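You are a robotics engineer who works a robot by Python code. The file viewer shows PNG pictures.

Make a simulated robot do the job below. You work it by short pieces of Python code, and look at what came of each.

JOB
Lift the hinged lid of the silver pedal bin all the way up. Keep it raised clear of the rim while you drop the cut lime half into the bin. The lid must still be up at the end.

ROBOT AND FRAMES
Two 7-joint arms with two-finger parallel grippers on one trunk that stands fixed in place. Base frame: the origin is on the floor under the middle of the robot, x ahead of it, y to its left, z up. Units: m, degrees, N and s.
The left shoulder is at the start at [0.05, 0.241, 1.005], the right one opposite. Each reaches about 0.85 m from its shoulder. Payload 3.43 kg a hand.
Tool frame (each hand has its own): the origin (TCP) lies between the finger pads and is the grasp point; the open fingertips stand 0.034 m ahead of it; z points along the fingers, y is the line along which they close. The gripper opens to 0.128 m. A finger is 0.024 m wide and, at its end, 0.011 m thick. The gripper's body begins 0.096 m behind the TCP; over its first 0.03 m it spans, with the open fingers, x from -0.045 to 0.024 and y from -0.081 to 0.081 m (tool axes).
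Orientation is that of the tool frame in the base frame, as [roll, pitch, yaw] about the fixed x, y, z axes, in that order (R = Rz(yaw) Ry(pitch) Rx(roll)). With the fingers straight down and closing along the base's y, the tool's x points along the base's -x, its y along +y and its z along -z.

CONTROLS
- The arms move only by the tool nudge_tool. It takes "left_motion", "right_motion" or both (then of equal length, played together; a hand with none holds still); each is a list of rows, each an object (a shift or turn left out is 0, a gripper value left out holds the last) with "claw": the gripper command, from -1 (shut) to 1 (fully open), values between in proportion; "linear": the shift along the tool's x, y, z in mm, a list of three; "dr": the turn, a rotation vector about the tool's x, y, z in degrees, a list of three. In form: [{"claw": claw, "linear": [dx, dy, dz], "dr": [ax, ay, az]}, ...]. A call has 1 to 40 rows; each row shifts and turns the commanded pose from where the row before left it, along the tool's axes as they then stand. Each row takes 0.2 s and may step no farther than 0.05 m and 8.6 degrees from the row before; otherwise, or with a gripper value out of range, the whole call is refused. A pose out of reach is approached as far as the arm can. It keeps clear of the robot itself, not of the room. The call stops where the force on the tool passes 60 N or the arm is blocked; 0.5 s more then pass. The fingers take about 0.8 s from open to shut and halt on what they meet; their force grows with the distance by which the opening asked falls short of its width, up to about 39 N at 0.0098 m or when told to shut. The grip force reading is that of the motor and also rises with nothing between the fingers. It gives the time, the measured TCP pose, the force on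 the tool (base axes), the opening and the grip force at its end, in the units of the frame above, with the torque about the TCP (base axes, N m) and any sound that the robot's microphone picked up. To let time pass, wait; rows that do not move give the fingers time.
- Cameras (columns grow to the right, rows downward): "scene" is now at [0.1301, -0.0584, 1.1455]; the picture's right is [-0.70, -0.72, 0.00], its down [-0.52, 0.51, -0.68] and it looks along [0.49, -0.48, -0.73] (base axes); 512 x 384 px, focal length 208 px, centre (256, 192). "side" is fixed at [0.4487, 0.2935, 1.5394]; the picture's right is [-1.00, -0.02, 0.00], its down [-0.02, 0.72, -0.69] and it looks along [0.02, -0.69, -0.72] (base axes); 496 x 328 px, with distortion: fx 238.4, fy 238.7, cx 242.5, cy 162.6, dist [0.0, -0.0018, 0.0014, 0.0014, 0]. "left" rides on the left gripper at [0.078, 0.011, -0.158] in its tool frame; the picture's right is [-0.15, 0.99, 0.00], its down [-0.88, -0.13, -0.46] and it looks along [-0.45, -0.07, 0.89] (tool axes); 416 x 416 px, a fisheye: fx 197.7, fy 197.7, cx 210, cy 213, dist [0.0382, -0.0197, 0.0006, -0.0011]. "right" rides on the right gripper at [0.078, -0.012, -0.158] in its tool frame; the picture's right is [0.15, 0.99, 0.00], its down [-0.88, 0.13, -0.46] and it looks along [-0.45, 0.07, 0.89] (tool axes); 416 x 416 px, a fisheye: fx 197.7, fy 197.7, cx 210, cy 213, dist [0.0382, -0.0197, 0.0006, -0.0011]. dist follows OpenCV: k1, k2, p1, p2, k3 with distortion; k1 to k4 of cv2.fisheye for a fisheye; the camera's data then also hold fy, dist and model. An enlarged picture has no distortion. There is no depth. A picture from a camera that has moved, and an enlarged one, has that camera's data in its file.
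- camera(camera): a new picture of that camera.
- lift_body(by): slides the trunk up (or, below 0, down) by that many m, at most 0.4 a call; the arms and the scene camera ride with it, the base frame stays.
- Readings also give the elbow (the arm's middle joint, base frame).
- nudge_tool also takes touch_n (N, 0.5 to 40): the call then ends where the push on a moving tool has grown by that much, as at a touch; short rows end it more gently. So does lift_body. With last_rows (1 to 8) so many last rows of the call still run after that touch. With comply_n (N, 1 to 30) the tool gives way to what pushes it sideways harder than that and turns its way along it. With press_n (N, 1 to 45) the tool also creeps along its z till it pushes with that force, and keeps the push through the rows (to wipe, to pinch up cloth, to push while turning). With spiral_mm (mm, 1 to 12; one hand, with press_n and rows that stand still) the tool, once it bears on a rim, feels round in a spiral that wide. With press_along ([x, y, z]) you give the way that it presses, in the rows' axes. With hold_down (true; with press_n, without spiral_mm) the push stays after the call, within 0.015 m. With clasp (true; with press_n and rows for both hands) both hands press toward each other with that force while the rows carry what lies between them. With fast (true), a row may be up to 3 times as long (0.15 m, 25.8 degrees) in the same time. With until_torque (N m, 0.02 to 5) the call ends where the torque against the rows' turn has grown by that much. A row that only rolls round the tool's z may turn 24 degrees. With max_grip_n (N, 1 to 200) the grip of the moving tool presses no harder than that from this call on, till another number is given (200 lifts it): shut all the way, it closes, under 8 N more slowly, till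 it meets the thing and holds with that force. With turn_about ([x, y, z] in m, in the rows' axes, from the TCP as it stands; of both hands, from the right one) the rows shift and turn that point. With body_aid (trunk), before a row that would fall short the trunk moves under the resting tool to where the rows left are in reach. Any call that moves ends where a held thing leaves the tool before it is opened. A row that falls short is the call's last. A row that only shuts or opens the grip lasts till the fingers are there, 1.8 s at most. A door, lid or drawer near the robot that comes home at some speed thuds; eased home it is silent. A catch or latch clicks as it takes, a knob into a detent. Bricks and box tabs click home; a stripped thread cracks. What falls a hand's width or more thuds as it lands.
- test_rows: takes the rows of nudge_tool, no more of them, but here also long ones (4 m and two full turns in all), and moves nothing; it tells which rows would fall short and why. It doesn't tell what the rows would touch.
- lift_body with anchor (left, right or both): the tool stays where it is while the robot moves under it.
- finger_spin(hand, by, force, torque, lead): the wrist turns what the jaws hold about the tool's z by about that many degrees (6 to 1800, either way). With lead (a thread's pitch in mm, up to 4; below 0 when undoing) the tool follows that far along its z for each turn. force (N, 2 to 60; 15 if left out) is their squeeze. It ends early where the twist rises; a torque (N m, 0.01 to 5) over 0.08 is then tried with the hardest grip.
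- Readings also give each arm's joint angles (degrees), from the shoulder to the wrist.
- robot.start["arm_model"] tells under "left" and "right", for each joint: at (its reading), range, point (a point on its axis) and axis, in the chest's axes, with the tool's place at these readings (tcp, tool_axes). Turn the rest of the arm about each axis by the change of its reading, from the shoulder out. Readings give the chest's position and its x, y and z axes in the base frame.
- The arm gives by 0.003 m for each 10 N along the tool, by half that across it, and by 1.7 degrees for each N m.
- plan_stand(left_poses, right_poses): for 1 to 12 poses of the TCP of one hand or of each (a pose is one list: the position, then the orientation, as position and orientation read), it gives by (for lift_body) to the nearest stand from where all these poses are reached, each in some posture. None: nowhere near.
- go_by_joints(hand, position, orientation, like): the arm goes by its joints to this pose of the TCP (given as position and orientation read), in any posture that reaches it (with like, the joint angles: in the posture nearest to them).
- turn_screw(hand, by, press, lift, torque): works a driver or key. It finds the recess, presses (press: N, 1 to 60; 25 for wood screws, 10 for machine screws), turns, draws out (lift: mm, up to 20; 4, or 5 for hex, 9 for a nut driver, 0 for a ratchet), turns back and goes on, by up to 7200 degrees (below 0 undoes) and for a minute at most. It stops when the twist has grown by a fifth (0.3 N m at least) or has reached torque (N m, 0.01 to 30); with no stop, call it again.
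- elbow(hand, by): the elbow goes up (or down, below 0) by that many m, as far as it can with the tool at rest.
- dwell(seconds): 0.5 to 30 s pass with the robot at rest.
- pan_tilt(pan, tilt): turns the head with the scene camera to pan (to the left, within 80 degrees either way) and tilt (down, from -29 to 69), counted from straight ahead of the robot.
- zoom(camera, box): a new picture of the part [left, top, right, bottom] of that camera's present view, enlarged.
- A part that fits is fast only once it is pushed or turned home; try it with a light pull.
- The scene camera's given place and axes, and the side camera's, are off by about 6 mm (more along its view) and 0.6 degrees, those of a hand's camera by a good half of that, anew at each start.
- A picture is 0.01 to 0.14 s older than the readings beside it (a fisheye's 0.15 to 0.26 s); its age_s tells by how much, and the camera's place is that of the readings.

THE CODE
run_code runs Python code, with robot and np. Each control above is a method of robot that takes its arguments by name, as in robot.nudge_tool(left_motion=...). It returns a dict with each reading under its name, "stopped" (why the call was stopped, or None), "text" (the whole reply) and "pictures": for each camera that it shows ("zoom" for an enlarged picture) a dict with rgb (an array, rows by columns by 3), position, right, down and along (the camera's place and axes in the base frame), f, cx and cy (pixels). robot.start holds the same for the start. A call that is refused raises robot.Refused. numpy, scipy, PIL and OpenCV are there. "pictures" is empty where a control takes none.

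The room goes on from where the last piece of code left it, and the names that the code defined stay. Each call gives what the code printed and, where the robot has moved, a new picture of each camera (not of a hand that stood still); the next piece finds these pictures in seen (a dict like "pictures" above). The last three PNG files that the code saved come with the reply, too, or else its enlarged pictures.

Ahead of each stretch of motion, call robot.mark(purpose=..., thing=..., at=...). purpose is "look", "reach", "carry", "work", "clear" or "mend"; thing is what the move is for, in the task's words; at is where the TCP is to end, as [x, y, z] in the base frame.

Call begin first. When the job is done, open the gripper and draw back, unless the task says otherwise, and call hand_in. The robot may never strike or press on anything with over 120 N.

Request:
begin()

```text
The code runs in /workdir/runs/start0.
time: 0.0
left_position: [0.3711, -0.0107, 1.1821]
left_orientation: [-179.9, 0.1, -179.9]
left_contact_force: [-0.6, -0.4, 0.3]
left_ft_torque: [0.01, 0.01, -0.03]
left_grip_width: 0.1277
left_grasp_force: 0.1
left_joint angles: [153.3, -7.1, -119.0, 43.6, -22.0, 115.2, -130.4]
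left_elbow: [0.1976, 0.1862, 1.2746]
right_position: [0.2929, -0.329, 1.0715]
right_orientation: [180.0, 0.0, -180.0]
right_contact_force: [-0.6, 0.2, 0.8]
right_ft_torque: [0.02, 0.01, -0.02]
right_grip_width: 0.1281
right_grasp_force: 0.0
right_joint angles: [1.0, 125.5, 37.9, 106.2, -42.1, 109.3, -142.9]
right_elbow: [0.0658, -0.4847, 1.1939]
trunk travel left (down, up): [-0.176, 0.225]
chest position: [0.0, -0.0007, 1.0055]
chest axes: [[1.0, 0.0, 0.0], [0.0, 1.0, 0.0], [0.0, 0.0, 1.0]]
head pan, tilt: [-44.2, 46.8]
at 0 s; pictures: scene, right, left, side
```

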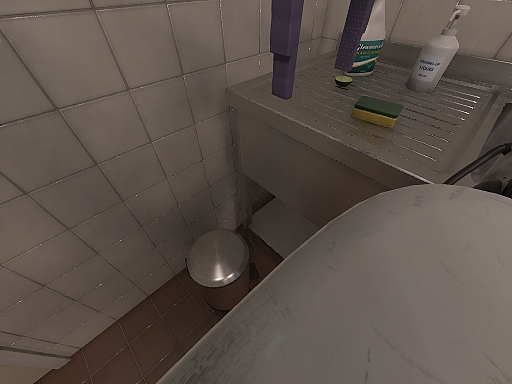

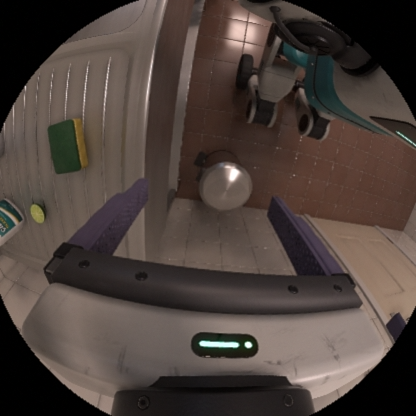

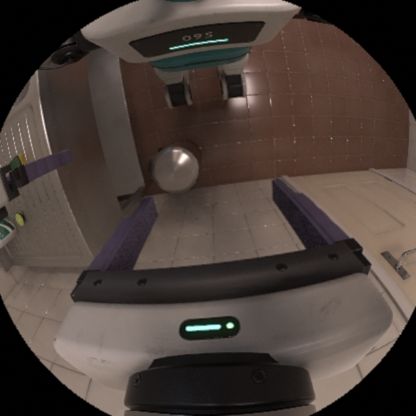

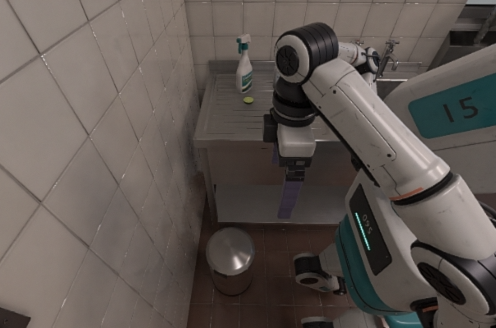

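```python
from PIL import Image
import json
print(robot.start.keys())
print(json.dumps(robot.start['arm_model'],default=lambda o:np.asarray(o).tolist()))
def sv(p,n):
    Image.fromarray(p['rgb']).save(n)
Z={}
Z['s_bin']=robot.zoom(camera='scene',box=[170,215,270,315])['pictures']['zoom']
Z['d_bin']=robot.zoom(camera='side',box=[190,215,275,300])['pictures']['zoom']
Z['r_bin']=robot.zoom(camera='right',box=[180,135,265,220])['pictures']['zoom']
for k,p in Z.items():
    sv(p,k+'.png'); print(k,{a:(b if a!='rgb' else b.shape) for a,b in p.items()})
```

```text
dict_keys(['stopped', 'text', 'time', 'left_position', 'left_orientation', 'left_contact_force', 'left_ft_torque', 'left_grip_width', 'left_grasp_force', 'left_joint angles', 'left_elbow', 'right_position', 'right_orientation', 'right_contact_force', 'right_ft_torque', 'right_grip_width', 'right_grasp_force', 'right_joint angles', 'right_elbow', 'trunk travel left (down, up)', 'chest position', 'chest axes', 'head pan, tilt', 'pictures', 'arm_model'])
{"left": {"at": [153.33, -7.05, -118.98, 43.57, -21.99, 115.16, -130.4], "range": [[-66.0, 170.0], [-23.0, 147.0], [-147.0, 147.0], [2.0, 144.0], [-164.0, 164.0], [-115.0, 115.0], [-172.0, 172.0]], "point": [[0.05, 0.1768, 0.0], [0.05, 0.2412, 0.0], [0.0914, 0.2297, 0.0825], [0.1958, 0.1857, 0.2686], [0.2528, 0.1306, 0.3264], [0.3727, -0.0096, 0.4133], [0.3728, -0.0097, 0.3583]], "axis": [[0.0, -1.0, 0.0], [-0.8936, 0.0, 0.4489], [-0.4455, 0.1228, -0.8868], [0.8084, 0.4808, -0.3395], [-0.5879, 0.6874, -0.4264], [0.7602, 0.6497, -0.0009], [-0.0002, 0.0017, 1.0]], "slides": [false, false, false, false, false, false, false], "tcp": [0.3728, -0.01, 0.1773], "tool_axes": [[-1.0, -0.002, -0.0002], [-0.002, 1.0, -0.0017], [0.0002, -0.0017, -1.0]]}, "right": {"at": [0.96, 125.46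, 37.87, 106.23, -42.09, 109.3, -142.86], "range": [[-66.0, 170.0], [-23.0, 147.0], [-147.0, 147.0], [2.0, 144.0], [-164.0, 164.0], [-115.0, 115.0], [-172.0, 172.0]], "point": [[0.05, -0.1767, 0.0], [0.05, -0.2411, 0.0], [0.0491, -0.3169, 0.0539], [0.0626, -0.4865, 0.1901], [0.139, -0.4455, 0.2358], [0.2925, -0.3293, 0.3033], [0.2926, -0.3293, 0.2483]], "axis": [[0.0, -1.0, 0.0], [-0.9999, 0.0, -0.0167], [-0.0097, -0.8146, 0.58], [-0.6246, 0.4579, 0.6327], [0.7525, 0.5696, 0.3306], [-0.6035, 0.7973, 0.0001], [0.0001, 0.0002, -1.0]], "slides": [false, false, false, false, false, false, false], "tcp": [0.2926, -0.3293, 0.0673], "tool_axes": [[-1.0, 0.0002, -0.0001], [0.0002, 1.0, 0.0002], [0.0001, 0.0002, -1.0]]}}
s_bin {'position': array([ 0.1301, -0.0584,  1.1455]), 'right': array([-0.6972, -0.7169,  0.    ]), 'down': array([-0.5228,  0.5084, -0.6843]), 'along': array([ 0.4906, -0.4771, -0.7292]), 'f': 800.2, 'cx': 394.2, 'cy': -88.3, 'age_s': 0.03, 'rgb': (384, 512, 3)}
d_bin {'position': array([0.4487, 0.2935, 1.5394]), 'right': array([-0.9997, -0.0242,  0.    ]), 'down': array([-0.0175,  0.7217, -0.692 ]), 'along': array([ 0.0168, -0.6918, -0.7219]), 'f': 912.2, 'cx': 286.4, 'cy': -200.1, 'age_s': 0.034, 'rgb': (324, 496, 3)}
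r_bin {'position': array([ 0.2157, -0.3416,  1.2315]), 'right': array([-0.1458,  0.9894,  0.0017]), 'down': array([0.8807, 0.1289, 0.4556]), 'along': array([ 0.4506,  0.068 , -0.8902]), 'f': 903.2, 'cx': 145.1, 'cy': 383.1, 'age_s': 0.259, 'rgb': (416, 416, 3)}
at 0 s; pictures: s_bin.png, d_bin.png, r_bin.png
```

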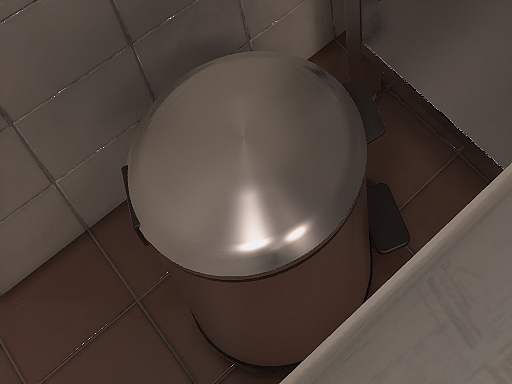

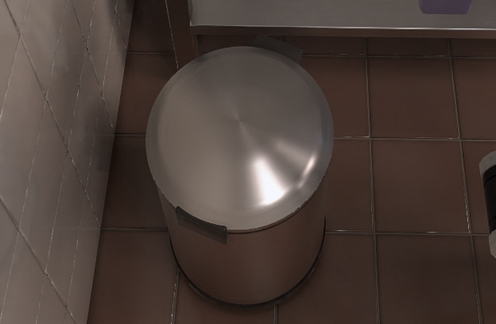

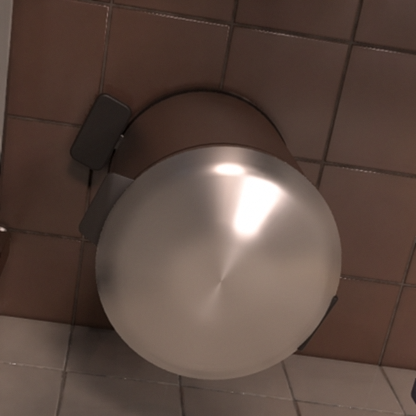

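```python
Z['l_bin']=robot.zoom(camera='left',box=[135,130,215,210])['pictures']['zoom']
Z['s_tab']=robot.zoom(camera='scene',box=[210,210,285,285])['pictures']['zoom']
Z['d_tab']=robot.zoom(camera='side',box=[200,220,265,280])['pictures']['zoom']
def up(p,n,s=2,g=1.0):
    a=(255*(p['rgb']/255.)**g).astype(np.uint8)
    im=Image.fromarray(a); im=im.resize((im.width*s,im.height*s),Image.BICUBIC); im.save(n)
for k in ['l_bin','s_tab','d_tab']:
    p=Z[k]; up(p,k+'.png',2,0.6); print(k,{a:(b if a!='rgb' else b.shape) for a,b in p.items()})
```

```text
l_bin {'position': array([0.2954, 0.0023, 1.3395]), 'right': array([ 1.436e-01,  9.896e-01, -6.000e-04]), 'down': array([ 0.8805, -0.1275,  0.4566]), 'along': array([ 0.4518, -0.0661, -0.8896]), 'f': 924.0, 'cx': 389.9, 'cy': 429.5, 'age_s': 0.227, 'rgb': (416, 416, 3)}
s_tab {'position': array([ 0.1301, -0.0584,  1.1455]), 'right': array([-0.6972, -0.7169,  0.    ]), 'down': array([-0.5228,  0.5084, -0.6843]), 'along': array([ 0.4906, -0.4771, -0.7292]), 'f': 1066.9, 'cx': 299.5, 'cy': -92.2, 'age_s': 0.03, 'rgb': (384, 512, 3)}
d_tab {'position': array([0.4487, 0.2935, 1.5394]), 'right': array([-0.9997, -0.0242,  0.    ]), 'down': array([-0.0175,  0.7217, -0.692 ]), 'along': array([ 0.0168, -0.6918, -0.7219]), 'f': 1292.6, 'cx': 302.4, 'cy': -310.7, 'age_s': 0.034, 'rgb': (324, 496, 3)}
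at 0 s; pictures: l_bin.png, s_tab.png, d_tab.png
```

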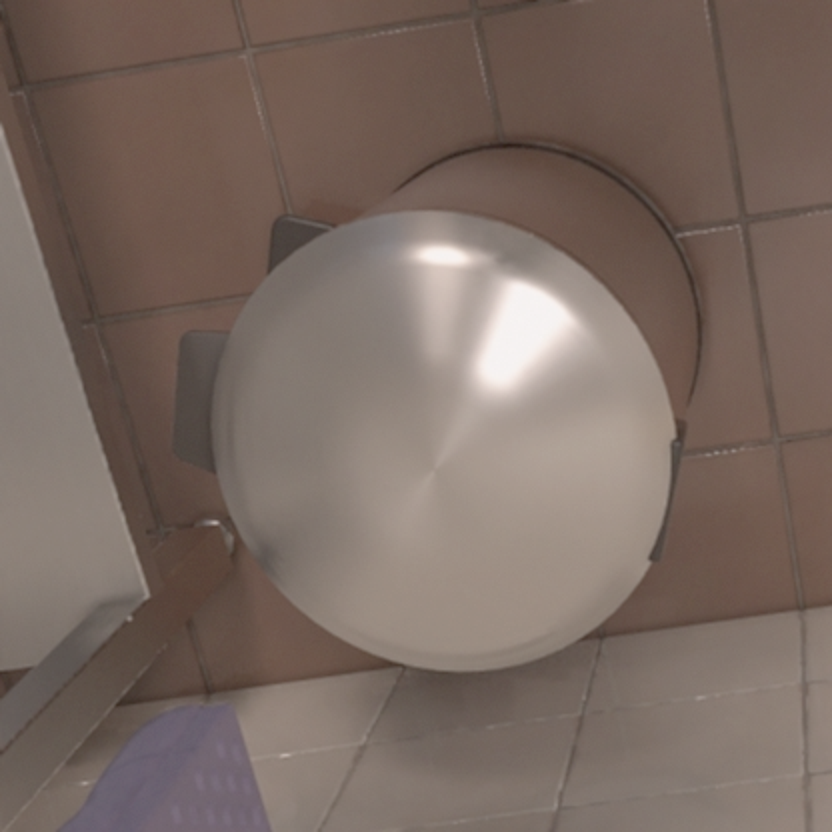

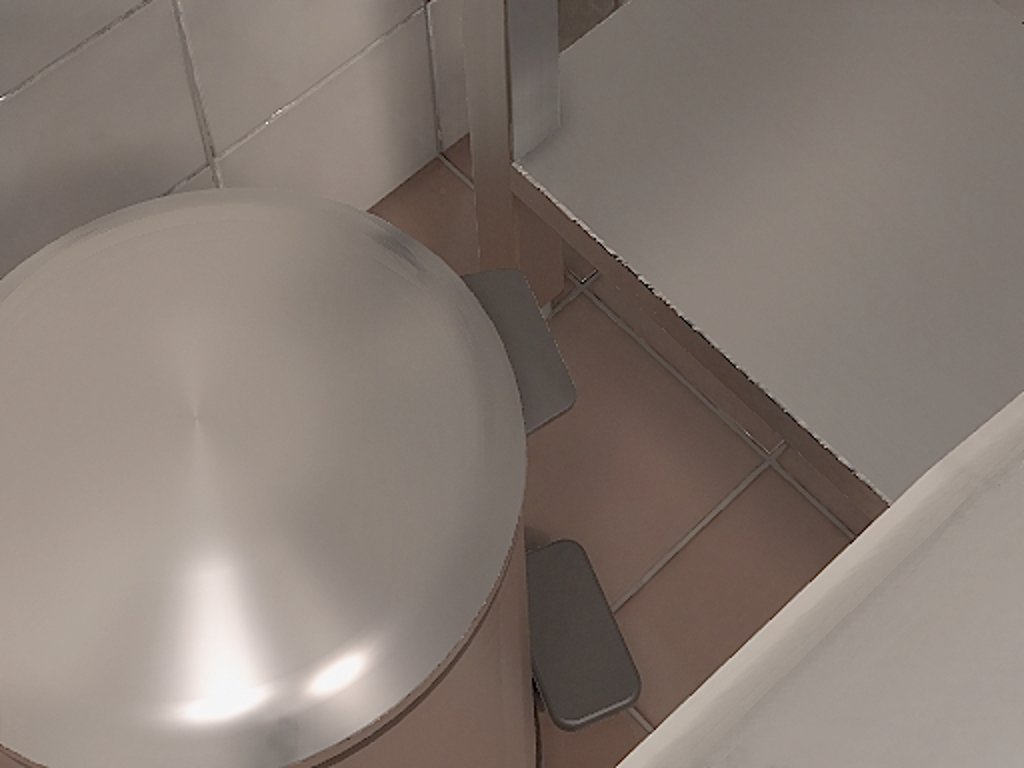

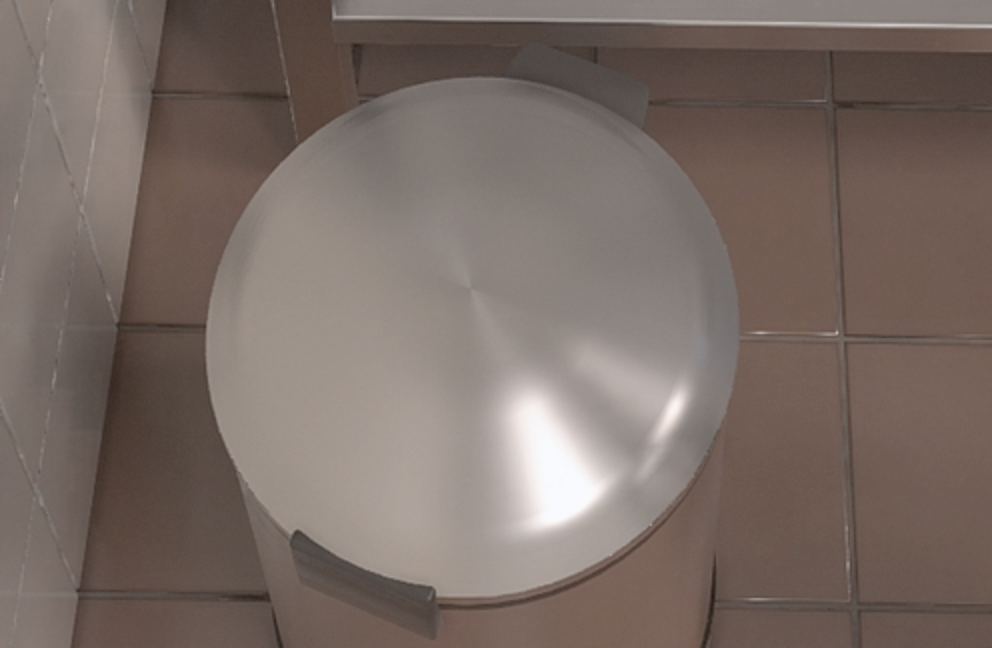

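```python
np.set_printoptions(precision=4,suppress=True)
def ray(p,u,v):
    d=np.array(p['along'])+np.array(p['right'])*(u-p['cx'])/p['f']+np.array(p['down'])*(v-p['cy'])/p.get('fy',p['f'])
    return np.array(p['position']),d/np.linalg.norm(d)
def proj(p,X):
    d=np.array(X)-p['position']; z=d@p['along']
    return np.array([p['cx']+p['f']*(d@p['right'])/z,p['cy']+p['f']*(d@p['down'])/z])
def tri(obs):
    A=np.zeros((3,3));b=np.zeros(3);R=[]
    for p,u,v in obs:
        o,d=ray(p,u,v);M=np.eye(3)-np.outer(d,d);A+=M;b+=M@o;R.append((o,M))
    X=np.linalg.solve(A,b)
    return X,np.array([np.linalg.norm(M@(X-o)) for o,M in R])
def onz(p,u,v,z):
    o,d=ray(p,u,v);return o+d*(z-o[2])/d[2]
print('centre',tri([(Z['l_bin'],434/2,468/2),(Z['s_tab'],197/2,418/2),(Z['d_tab'],470/2,288/2),(Z['r_bin'],220,283)]))
print('tab +x',tri([(Z['l_bin'],173/2,457/2),(Z['s_tab'],523/2,268/2),(Z['d_tab'],531/2,41/2),(Z['r_bin'],78,234)]))
print('tab -x',tri([(Z['l_bin'],181/2,331/2),(Z['s_tab'],579/2,403/2),(Z['d_tab'],650/2,85/2),(Z['r_bin'],109,172)]))
print('hinge +x',tri([(Z['l_bin'],657/2,561/2),(Z['d_tab'],293/2,540/2),(Z['s_bin'],123,167)]))
print('hinge -x',tri([(Z['l_bin'],678/2,441/2),(Z['d_tab'],435/2,595/2),(Z['s_bin'],135,226)]))
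Z['s_lime']=robot.zoom(camera='scene',box=[315,55,375,105])['pictures']['zoom']
Z['d_lime']=robot.zoom(camera='side',box=[220,75,280,120])['pictures']['zoom']
Z['r_lime']=robot.zoom(camera='right',box=[8,183,68,243])['pictures']['zoom']
for k in ['s_lime','d_lime','r_lime']:
    p=Z[k]; up(p,k+'.png',2,0.7); print(k,{a:(b if a!='rgb' else b.shape) for a,b in p.items()})
```

```text
centre (array([ 0.5222, -0.2201,  0.3901]), array([0.0071, 0.0034, 0.0058, 0.0014]))
tab +x (array([ 0.5024, -0.3669,  0.3547]), array([0.0089, 0.0066, 0.0056, 0.001 ]))
tab -x (array([ 0.4397, -0.3437,  0.3521]), array([0.008 , 0.004 , 0.0072, 0.0029]))
hinge +x (array([ 0.5956, -0.1161,  0.3655]), array([0.0068, 0.0046, 0.0042]))
hinge -x (array([ 0.5309, -0.0925,  0.3715]), array([0.0062, 0.0047, 0.0041]))
s_lime {'position': array([ 0.1301, -0.0584,  1.1455]), 'right': array([-0.6972, -0.7169,  0.    ]), 'down': array([-0.5228,  0.5084, -0.6843]), 'along': array([ 0.4906, -0.4771, -0.7292]), 'f': 1600.3, 'cx': -427.5, 'cy': 1052.2, 'age_s': 0.03, 'rgb': (384, 512, 3)}
d_lime {'position': array([0.4487, 0.2935, 1.5394]), 'right': array([-0.9997, -0.0242,  0.    ]), 'down': array([-0.0175,  0.7217, -0.692 ]), 'along': array([ 0.0168, -0.6918, -0.7219]), 'f': 1716.4, 'cx': 194.2, 'cy': 630.8, 'age_s': 0.034, 'rgb': (324, 496, 3)}
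r_lime {'position': array([ 0.2157, -0.3416,  1.2315]), 'right': array([-0.1458,  0.9894,  0.0017]), 'down': array([0.8807, 0.1289, 0.4556]), 'along': array([ 0.4506,  0.068 , -0.8902]), 'f': 565.9, 'cx': 900.5, 'cy': 207.8, 'age_s': 0.259, 'rgb': (416, 416, 3)}
at 0 s; pictures: s_lime.png, d_lime.png, r_lime.png
```

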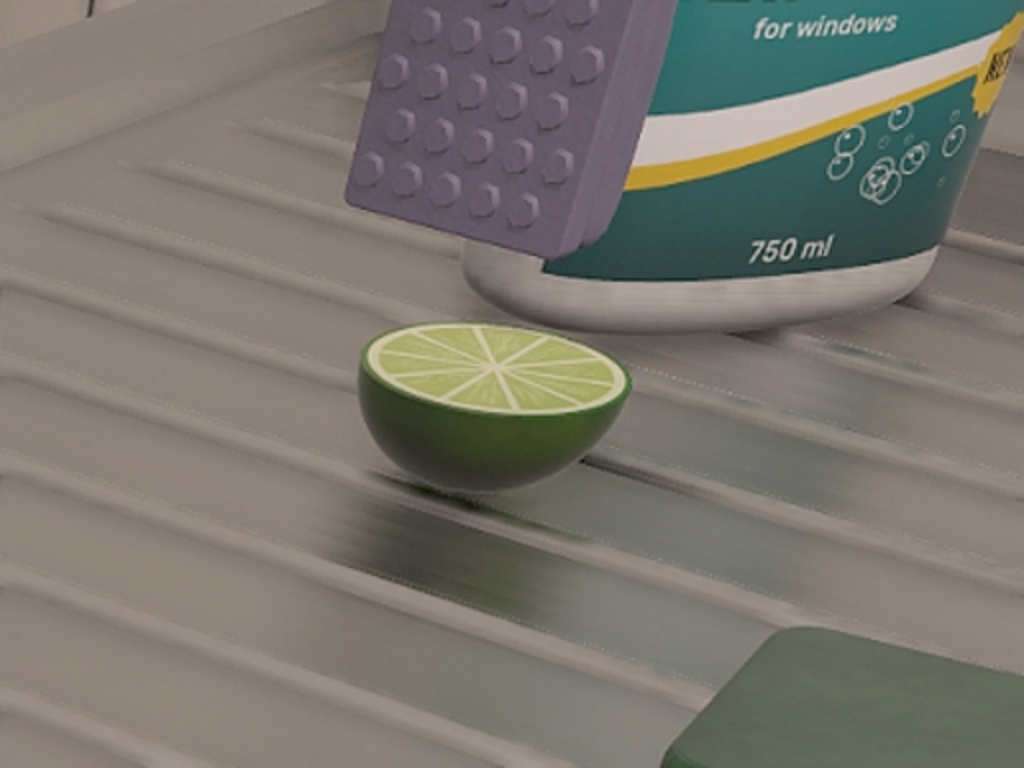

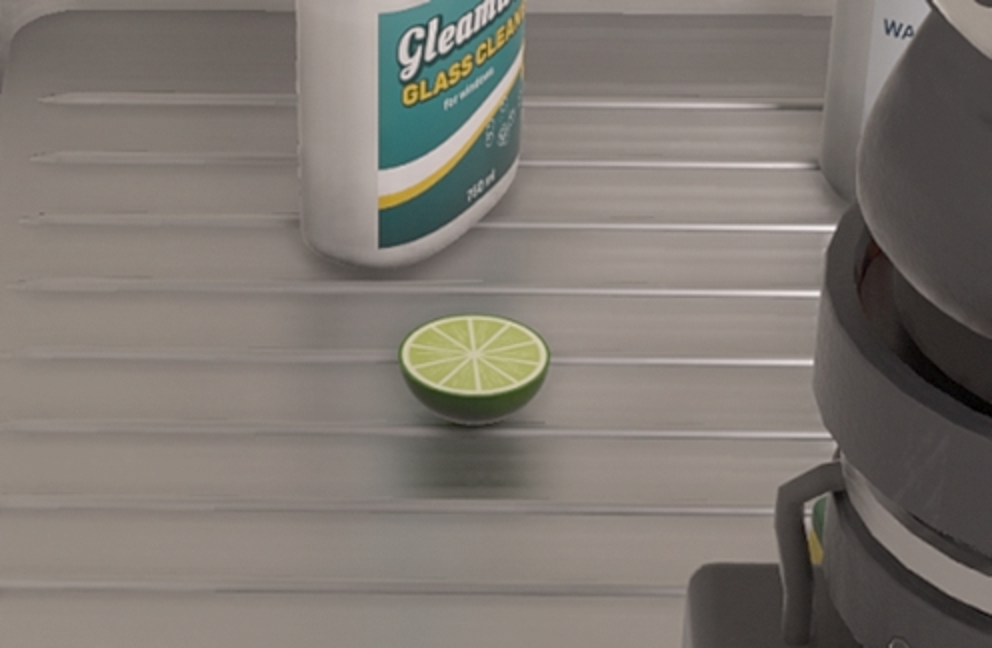

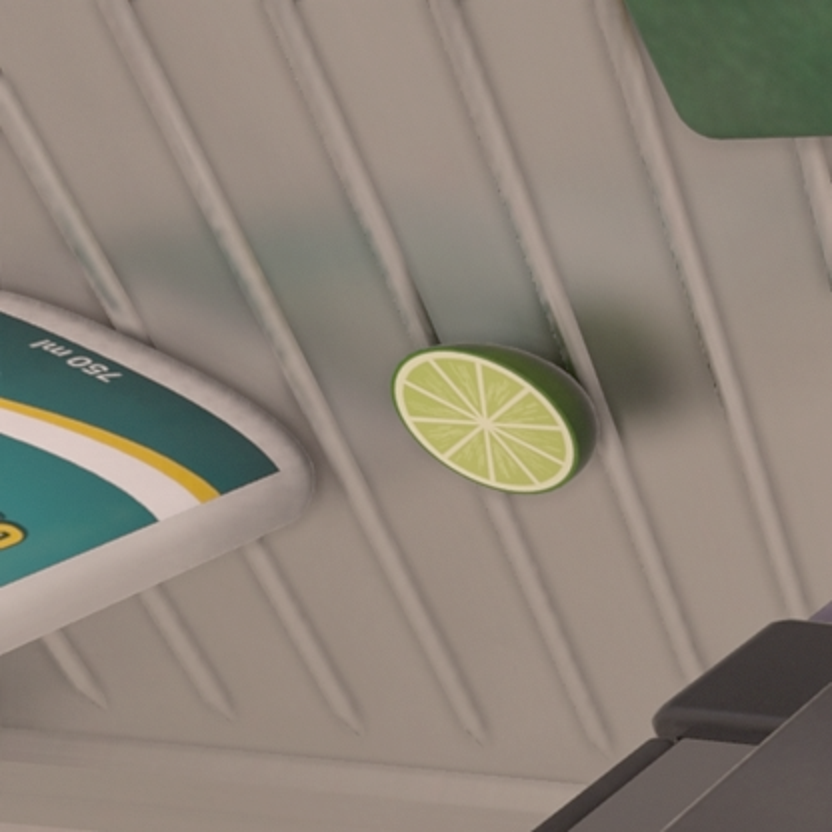

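```python
L,res=tri([(Z['s_lime'],496/2,368/2),(Z['d_lime'],475/2,354/2),(Z['r_lime'],486/2,422/2)]);print(L,res)
print(onz(Z['d_lime'],399/2,355/2,L[2]),onz(Z['d_lime'],551/2,356/2,L[2]))
Z['s_all']=robot.zoom(camera='scene',box=[200,0,512,234])['pictures']['zoom']
Z['d_all']=robot.zoom(camera='side',box=[150,20,420,200])['pictures']['zoom']
Z['d_low']=robot.zoom(camera='side',box=[130,140,410,328])['pictures']['zoom']
for k in ['s_all','d_all','d_low']:
    p=Z[k]; up(p,k+'.png',2,0.7); print(k,{a:(b if a!='rgb' else b.shape) for a,b in p.items()})
```

```text
[ 0.4414 -0.7342  0.9127] [0.0047 0.0029 0.0033]
[ 0.47   -0.7323  0.9127] [ 0.4186 -0.7329  0.9127]
s_all {'position': array([ 0.1301, -0.0584,  1.1455]), 'right': array([-0.6972, -0.7169,  0.    ]), 'down': array([-0.5228,  0.5084, -0.6843]), 'along': array([ 0.4906, -0.4771, -0.7292]), 'f': 342.0, 'cx': 91.9, 'cy': 315.1, 'age_s': 0.03, 'rgb': (384, 512, 3)}
d_all {'position': array([0.4487, 0.2935, 1.5394]), 'right': array([-0.9997, -0.0242,  0.    ]), 'down': array([-0.0175,  0.7217, -0.692 ]), 'along': array([ 0.0168, -0.6918, -0.7219]), 'f': 428.5, 'cx': 172.0, 'cy': 257.1, 'age_s': 0.034, 'rgb': (324, 496, 3)}
d_low {'position': array([0.4487, 0.2935, 1.5394]), 'right': array([-0.9997, -0.0242,  0.    ]), 'down': array([-0.0175,  0.7217, -0.692 ]), 'along': array([ 0.0168, -0.6918, -0.7219]), 'f': 411.8, 'cx': 201.0, 'cy': 39.2, 'age_s': 0.034, 'rgb': (324, 496, 3)}
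at 0 s; pictures: s_all.png, d_all.png, d_low.png
```

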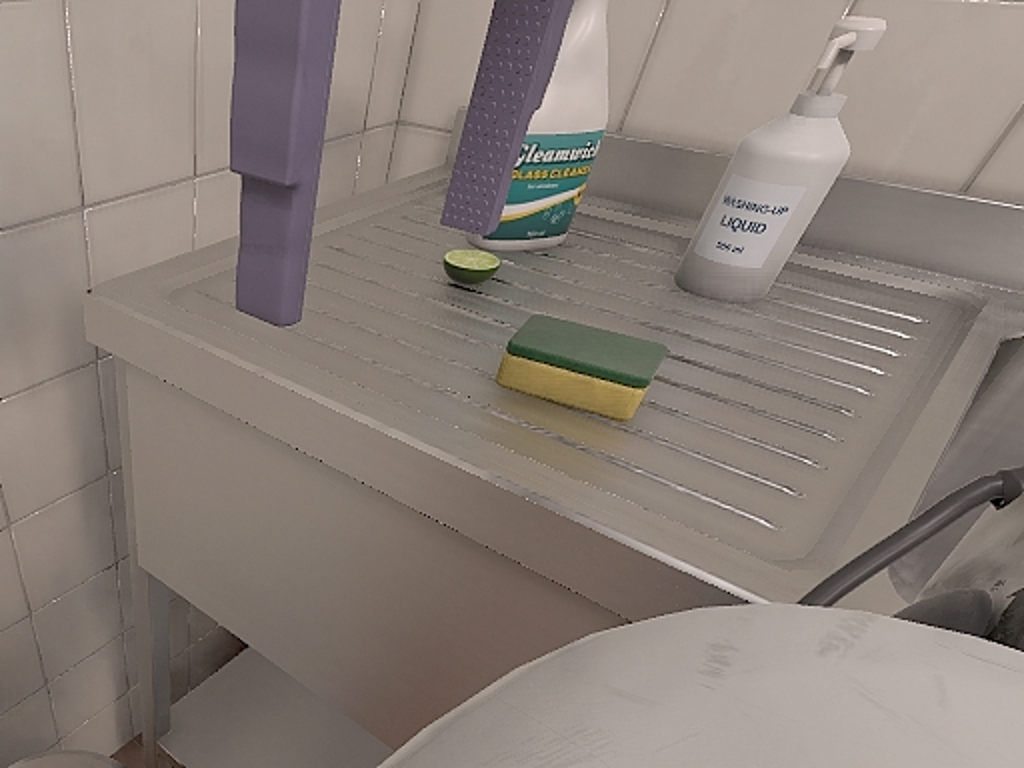

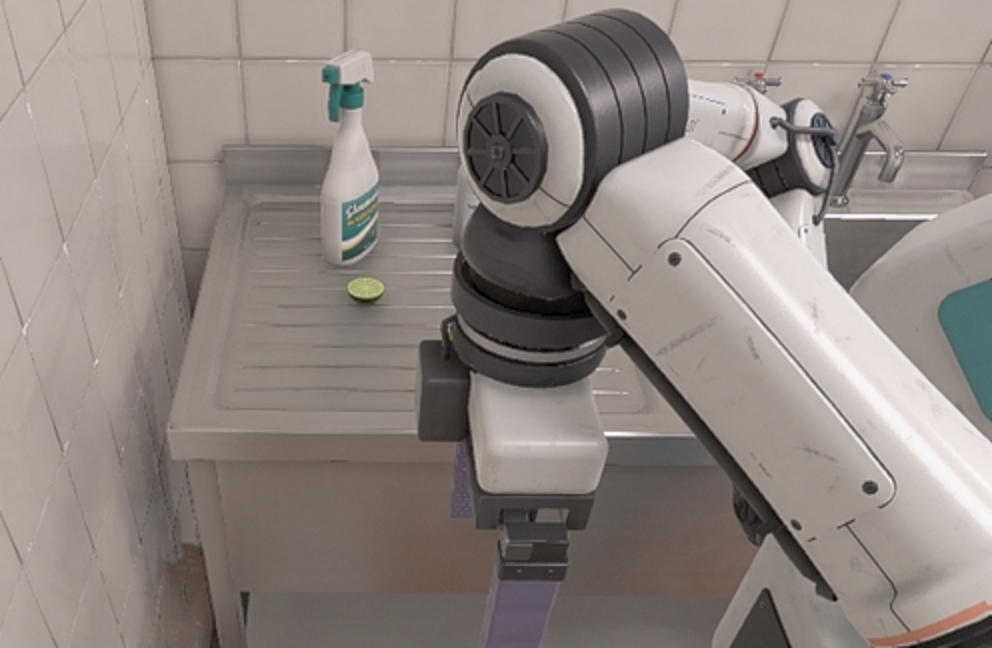

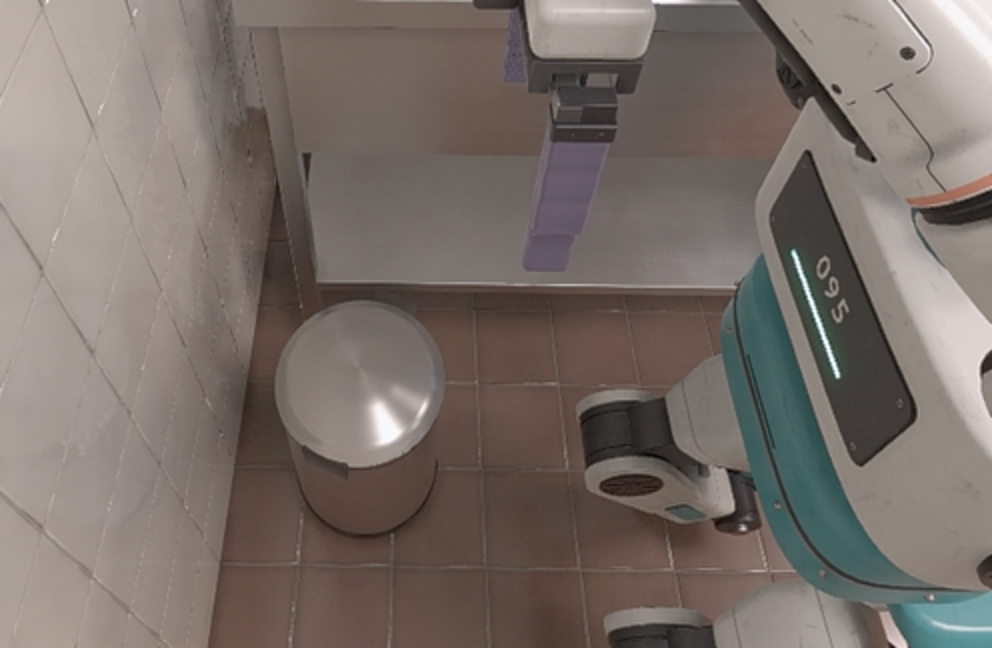

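```python
fl={'l_bin':[(247,52),(477,13),(94,322),(742,220),(777,441),(21,91),(163,533)],
's_tab':[(582,286),(771,458)],
'd_tab':[(831,104),(841,338),(853,607)]}
for k,v in fl.items():
    for u in v: print(k,u,onz(Z[k],u[0]/2,u[1]/2,0))
fl1={'r_bin':[(233,24),(353,43),(103,127),(325,163),(110,4),(403,284)],'s_bin':[(138,302),(459,152)],'d_bin':[(367,56),(370,138),(373,233),(460,139),(472,235),(453,57)]}
for k,v in fl1.items():
    for u in v: print(k,u,onz(Z[k],u[0],u[1],0))
print('wall',onz(Z['d_tab'],119/2,326/2,0),onz(Z['d_tab'],78/2,594/2,0),onz(Z['l_bin'],600/2,637/2,0),onz(Z['l_bin'],208/2,694/2,0))
print('sink corner',tri([(Z['s_all'],87/2,291/2),(Z['d_all'],168/2,430/2)]))
print('sink corner low',tri([(Z['s_all'],88/2,340/2),(Z['d_all'],171/2,459/2)]))
print('shelf corner',tri([(Z['s_tab'],514/2,163/2),(Z['d_tab'],335/2,18/2),(Z['l_bin'],147/2,596/2)]))
print('apron corner',tri([(Z['s_all'],148/2,572/2),(Z['d_all'],240/2,592/2)]))
```

```text
l_bin (247, 52) [ 0.3273 -0.3615  0.    ]
l_bin (477, 13) [ 0.3261 -0.2048  0.    ]
l_bin (94, 322) [ 0.4824 -0.5171  0.    ]
l_bin (742, 220) [ 0.4801 -0.0517  0.    ]
l_bin (777, 441) [ 0.6359 -0.05    0.    ]
l_bin (21, 91) [ 0.3288 -0.5184  0.    ]
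l_bin (163, 533) [ 0.6386 -0.5141 -0.    ]
s_tab (582, 286) [ 0.6259 -0.5261  0.    ]
s_tab (771, 458) [ 0.4694 -0.5261  0.    ]
d_tab (831, 104) [ 0.3217 -0.5323  0.    ]
d_tab (841, 338) [ 0.3212 -0.3768  0.    ]
d_tab (853, 607) [ 0.3205 -0.221   0.    ]
r_bin (233, 24) [ 0.3149 -0.2116  0.    ]
r_bin (353, 43) [ 0.3148 -0.0548  0.    ]
r_bin (103, 127) [ 0.4666 -0.3593  0.    ]
r_bin (325, 163) [ 0.4703 -0.0541  0.    ]
r_bin (110, 4) [ 0.3143 -0.3696  0.    ]
r_bin (403, 284) [0.625  0.0992 0.    ]
s_bin (138, 302) [ 0.6245 -0.058   0.    ]
s_bin (459, 152) [ 0.4697 -0.5271  0.    ]
d_bin (367, 56) [ 0.3203 -0.532   0.    ]
d_bin (370, 138) [ 0.3208 -0.3776  0.    ]
d_bin (373, 233) [ 0.3221 -0.2215  0.    ]
d_bin (460, 139) [ 0.1658 -0.3796  0.    ]
d_bin (472, 235) [ 0.1634 -0.2223  0.    ]
d_bin (453, 57) [ 0.1621 -0.5339  0.    ]
wall [ 0.7615 -0.3737  0.    ] [ 0.7608 -0.2174  0.    ] [ 0.7664 -0.2063  0.    ] [ 0.7688 -0.5174  0.    ]
sink corner (array([ 0.669 , -0.4552,  0.8964]), array([0.0024, 0.0024]))
sink corner low (array([ 0.6722, -0.4538,  0.851 ]), array([0.0013, 0.0013]))
shelf corner (array([ 0.6245, -0.4697,  0.1945]), array([0.0048, 0.0052, 0.0085]))
apron corner (array([ 0.616 , -0.4699,  0.5761]), array([0.0014, 0.0014]))
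at 0 s; pictures: none, as the robot has not moved
```

```python
Z['r_knee']=robot.zoom(camera='right',box=[215,25,345,155])['pictures']['zoom']
Z['l_knee']=robot.zoom(camera='left',box=[150,40,260,150])['pictures']['zoom']
Z['d_knee']=robot.zoom(camera='side',box=[270,230,400,328])['pictures']['zoom']
for k in ['r_knee','l_knee','d_knee']:
    p=Z[k]; up(p,k+'.png',2,0.6); print(k,{a:(b if a!='rgb' else b.shape) for a,b in p.items()})
```

```text
r_knee {'position': array([ 0.2157, -0.3416,  1.2315]), 'right': array([-0.1458,  0.9894,  0.0017]), 'down': array([0.8807, 0.1289, 0.4556]), 'along': array([ 0.4506,  0.068 , -0.8902]), 'f': 196.3, 'cx': -5.3, 'cy': 420.9, 'age_s': 0.259, 'rgb': (416, 416, 3)}
l_knee {'position': array([0.2954, 0.0023, 1.3395]), 'right': array([ 0.1436,  0.9896, -0.0006]), 'down': array([ 0.8805, -0.1275,  0.4566]), 'along': array([ 0.4518, -0.0661, -0.8896]), 'f': 469.4, 'cx': 225.4, 'cy': 570.1, 'age_s': 0.227, 'rgb': (416, 416, 3)}
d_knee {'position': array([0.4487, 0.2935, 1.5394]), 'right': array([-0.9997, -0.0242,  0.    ]), 'down': array([-0.0175,  0.7217, -0.692 ]), 'along': array([ 0.0168, -0.6918, -0.7219]), 'f': 791.2, 'cx': -58.0, 'cy': -222.6, 'age_s': 0.034, 'rgb': (324, 496, 3)}
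at 0 s; pictures: r_knee.png, l_knee.png, d_knee.png
```

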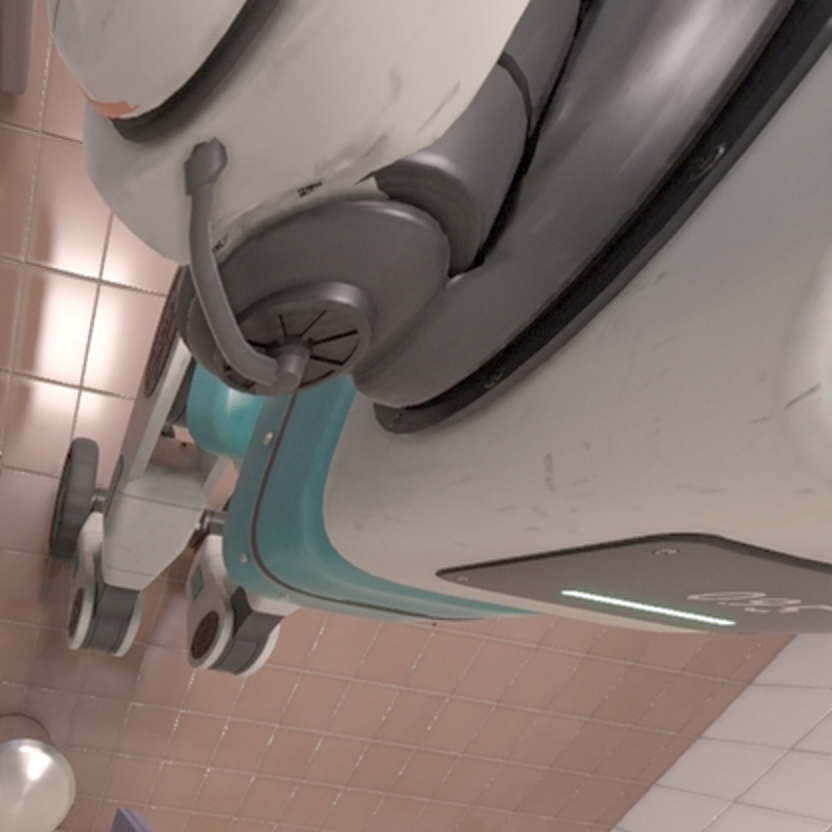

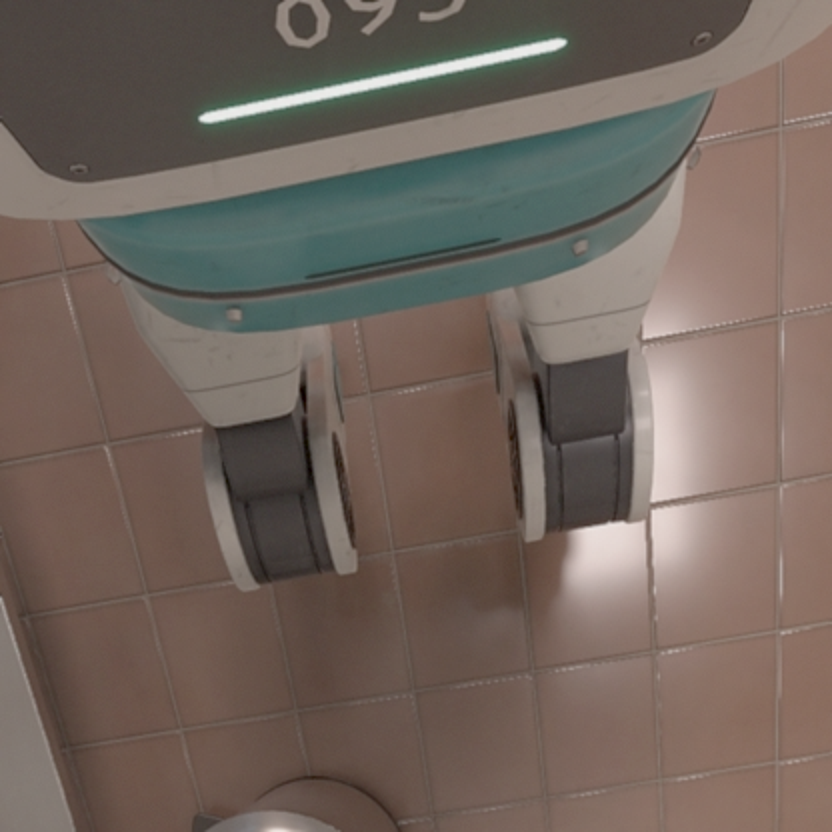

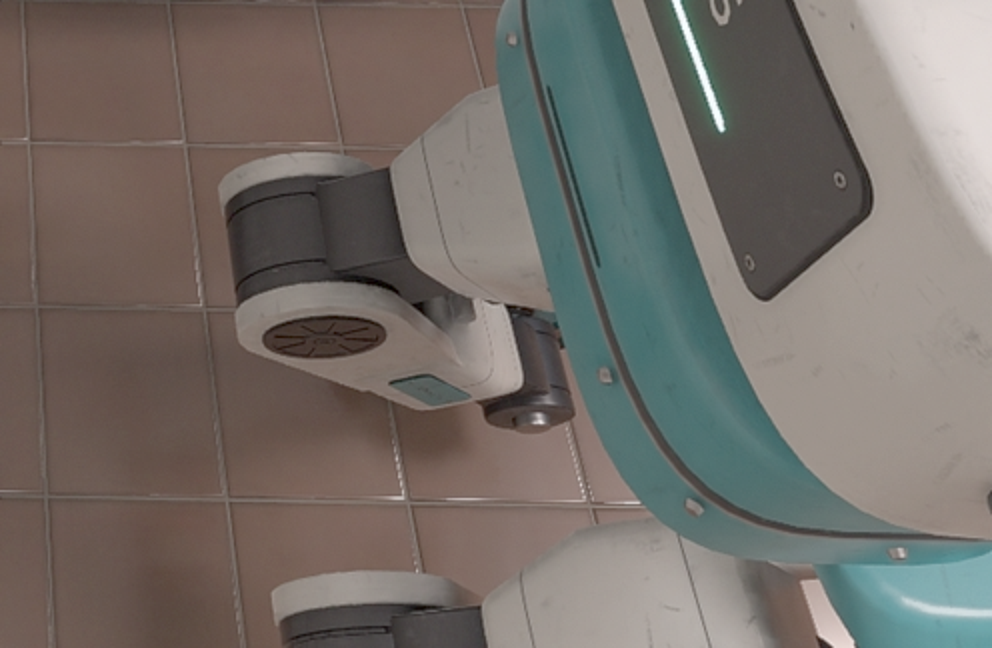

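```python
print('knee hub inner',tri([(Z['l_knee'],345/2,490/2),(Z['d_knee'],324/2,339/2)]))
from scipy.optimize import least_squares
from scipy.spatial.transform import Rotation as Rot
cams='sdlr'
def camadj(p,x):
    R=Rot.from_rotvec(x[3:]).as_matrix()
    q=dict(p);q['position']=p['position']+x[:3]
    for a in ['right','down','along']:q[a]=R@p[a]
    return q
floor=[]
fl['l_knee']=[(107,442),(147,595),(370,393),(393,551),(650,507),(642,342),(781,314),(780,484),(656,652),(533,672),(414,692),(297,711),(181,731),(778,632)]
fl['d_knee']=[(29,142),(185,143),(37,307),(203,309),(46,495),(225,497),(406,499),(587,502)]
for dct,s in ((fl,2),(fl1,1)):
    for k,v in dct.items():
        for u in v:
            X=onz(Z[k],u[0]/s,u[1]/s,0)
            floor.append((k,u[0]/s,u[1]/s,round((X[0]-0.32)/0.156),round((X[1]+0.213)/0.156)))
pts={'centre':[('l_bin',217,234),('s_tab',98.5,209),('d_tab',235,144),('r_bin',220,283)],
'tabp':[('l_bin',173/2,457/2),('s_tab',523/2,268/2),('d_tab',531/2,41/2),('r_bin',78,234)],
'tabm':[('l_bin',181/2,331/2),('s_tab',579/2,403/2),('d_tab',650/2,85/2),('r_bin',109,172)],
'lime':[('s_lime',496/2,368/2),('d_lime',475/2,354/2),('r_lime',486/2,422/2)],
'shelf':[('s_tab',514/2,163/2),('d_tab',335/2,18/2),('l_bin',147/2,596/2)],
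'sink':[('s_all',87/2,291/2),('d_all',168/2,430/2)]}
names=list(pts)
x0=np.r_[np.zeros(24),0.32,-0.213,0.156,0,np.concatenate([tri([(Z[k],u,v) for k,u,v in pts[n]])[0] for n in names])]
def C(k,x): i=cams.index(k[0]);return camadj(Z[k],x[6*i:6*i+6])
def resid(x):
    r=[]
    for i,c in enumerate(cams):
        s=1 if c in 'sd' else 0.6
        r+=list(x[6*i:6*i+3]/(0.004*s))+list(x[6*i+3:6*i+6]/(np.radians(0.4)*s))
    ox,oy,pt,th=x[24:28]
    for k,u,v,i,j in floor:
        X=[ox+pt*(i*np.cos(th)-j*np.sin(th)),oy+pt*(i*np.sin(th)+j*np.cos(th)),0]
        r+=list((proj(C(k,x),X)-[u,v])/0.8)
    for m,n in enumerate(names):
        for k,u,v in pts[n]:
            r+=list((proj(C(k,x),x[28+3*m:31+3*m])-[u,v])/(1.5 if n[:3]=='tab' else 0.8))
    return np.array(r)
S=least_squares(resid,x0,loss='soft_l1');xb=S.x
cov=np.linalg.inv(S.jac.T@S.jac);sd=np.sqrt(np.diag(cov))
print(S.cost,np.abs(S.fun).max());print(xb[:24].reshape(4,6),xb[24:28])
for m,n in enumerate(names):print(n,xb[28+3*m:31+3*m],sd[28+3*m:31+3*m])
def T(obs): return tri([(C(k,xb),u,v) for k,u,v in obs])
print('hinge +x',T([('l_bin',657/2,561/2),('d_tab',293/2,540/2),('s_bin',123,167)]))
print('hinge -x',T([('l_bin',678/2,441/2),('d_tab',435/2,595/2),('s_bin',135,226)]))
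Z['s_h']=robot.zoom(camera='scene',box=[170,245,220,295])['pictures']['zoom']
Z['d_h']=robot.zoom(camera='side',box=[200,255,245,285])['pictures']['zoom']
Z['r_h']=robot.zoom(camera='right',box=[190,150,260,220])['pictures']['zoom']
for k in ['s_h','d_h','r_h']: up(Z[k],k+'.png',2,0.5)
```

```text
knee hub inner (array([ 0.1624, -0.0667,  0.4131]), array([0.0009, 0.0009]))
44.47868545225265 6.780471431744424
[[ 0.0043 -0.0017 -0.004   0.004   0.      0.0025]
 [-0.0001  0.0039  0.0051  0.0053 -0.0002 -0.0048]
 [ 0.0005 -0.0024  0.0015 -0.0011  0.0068 -0.0009]
 [-0.0019  0.0015 -0.0024 -0.0006 -0.0043  0.0028]] [ 0.3175 -0.2102  0.1551  0.0028]
centre [ 0.5212 -0.2181  0.3893] [0.0037 0.003  0.003 ]
tabp [ 0.5004 -0.3645  0.3541] [0.004  0.0034 0.0043]
tabm [ 0.4383 -0.3411  0.352 ] [0.0038 0.0033 0.0042]
lime [ 0.4394 -0.7256  0.9126] [0.0036 0.0052 0.0034]
shelf [ 0.6205 -0.4647  0.1977] [0.0045 0.004  0.0043]
sink [ 0.666  -0.4498  0.8957] [0.0043 0.0042 0.0036]
hinge +x (array([ 0.5947, -0.1145,  0.3614]), array([0.0008, 0.0005, 0.0009]))
hinge -x (array([ 0.5299, -0.0909,  0.3673]), array([0.0012, 0.0007, 0.0009]))
at 0 s; pictures: s_h.png, d_h.png, r_h.png
```

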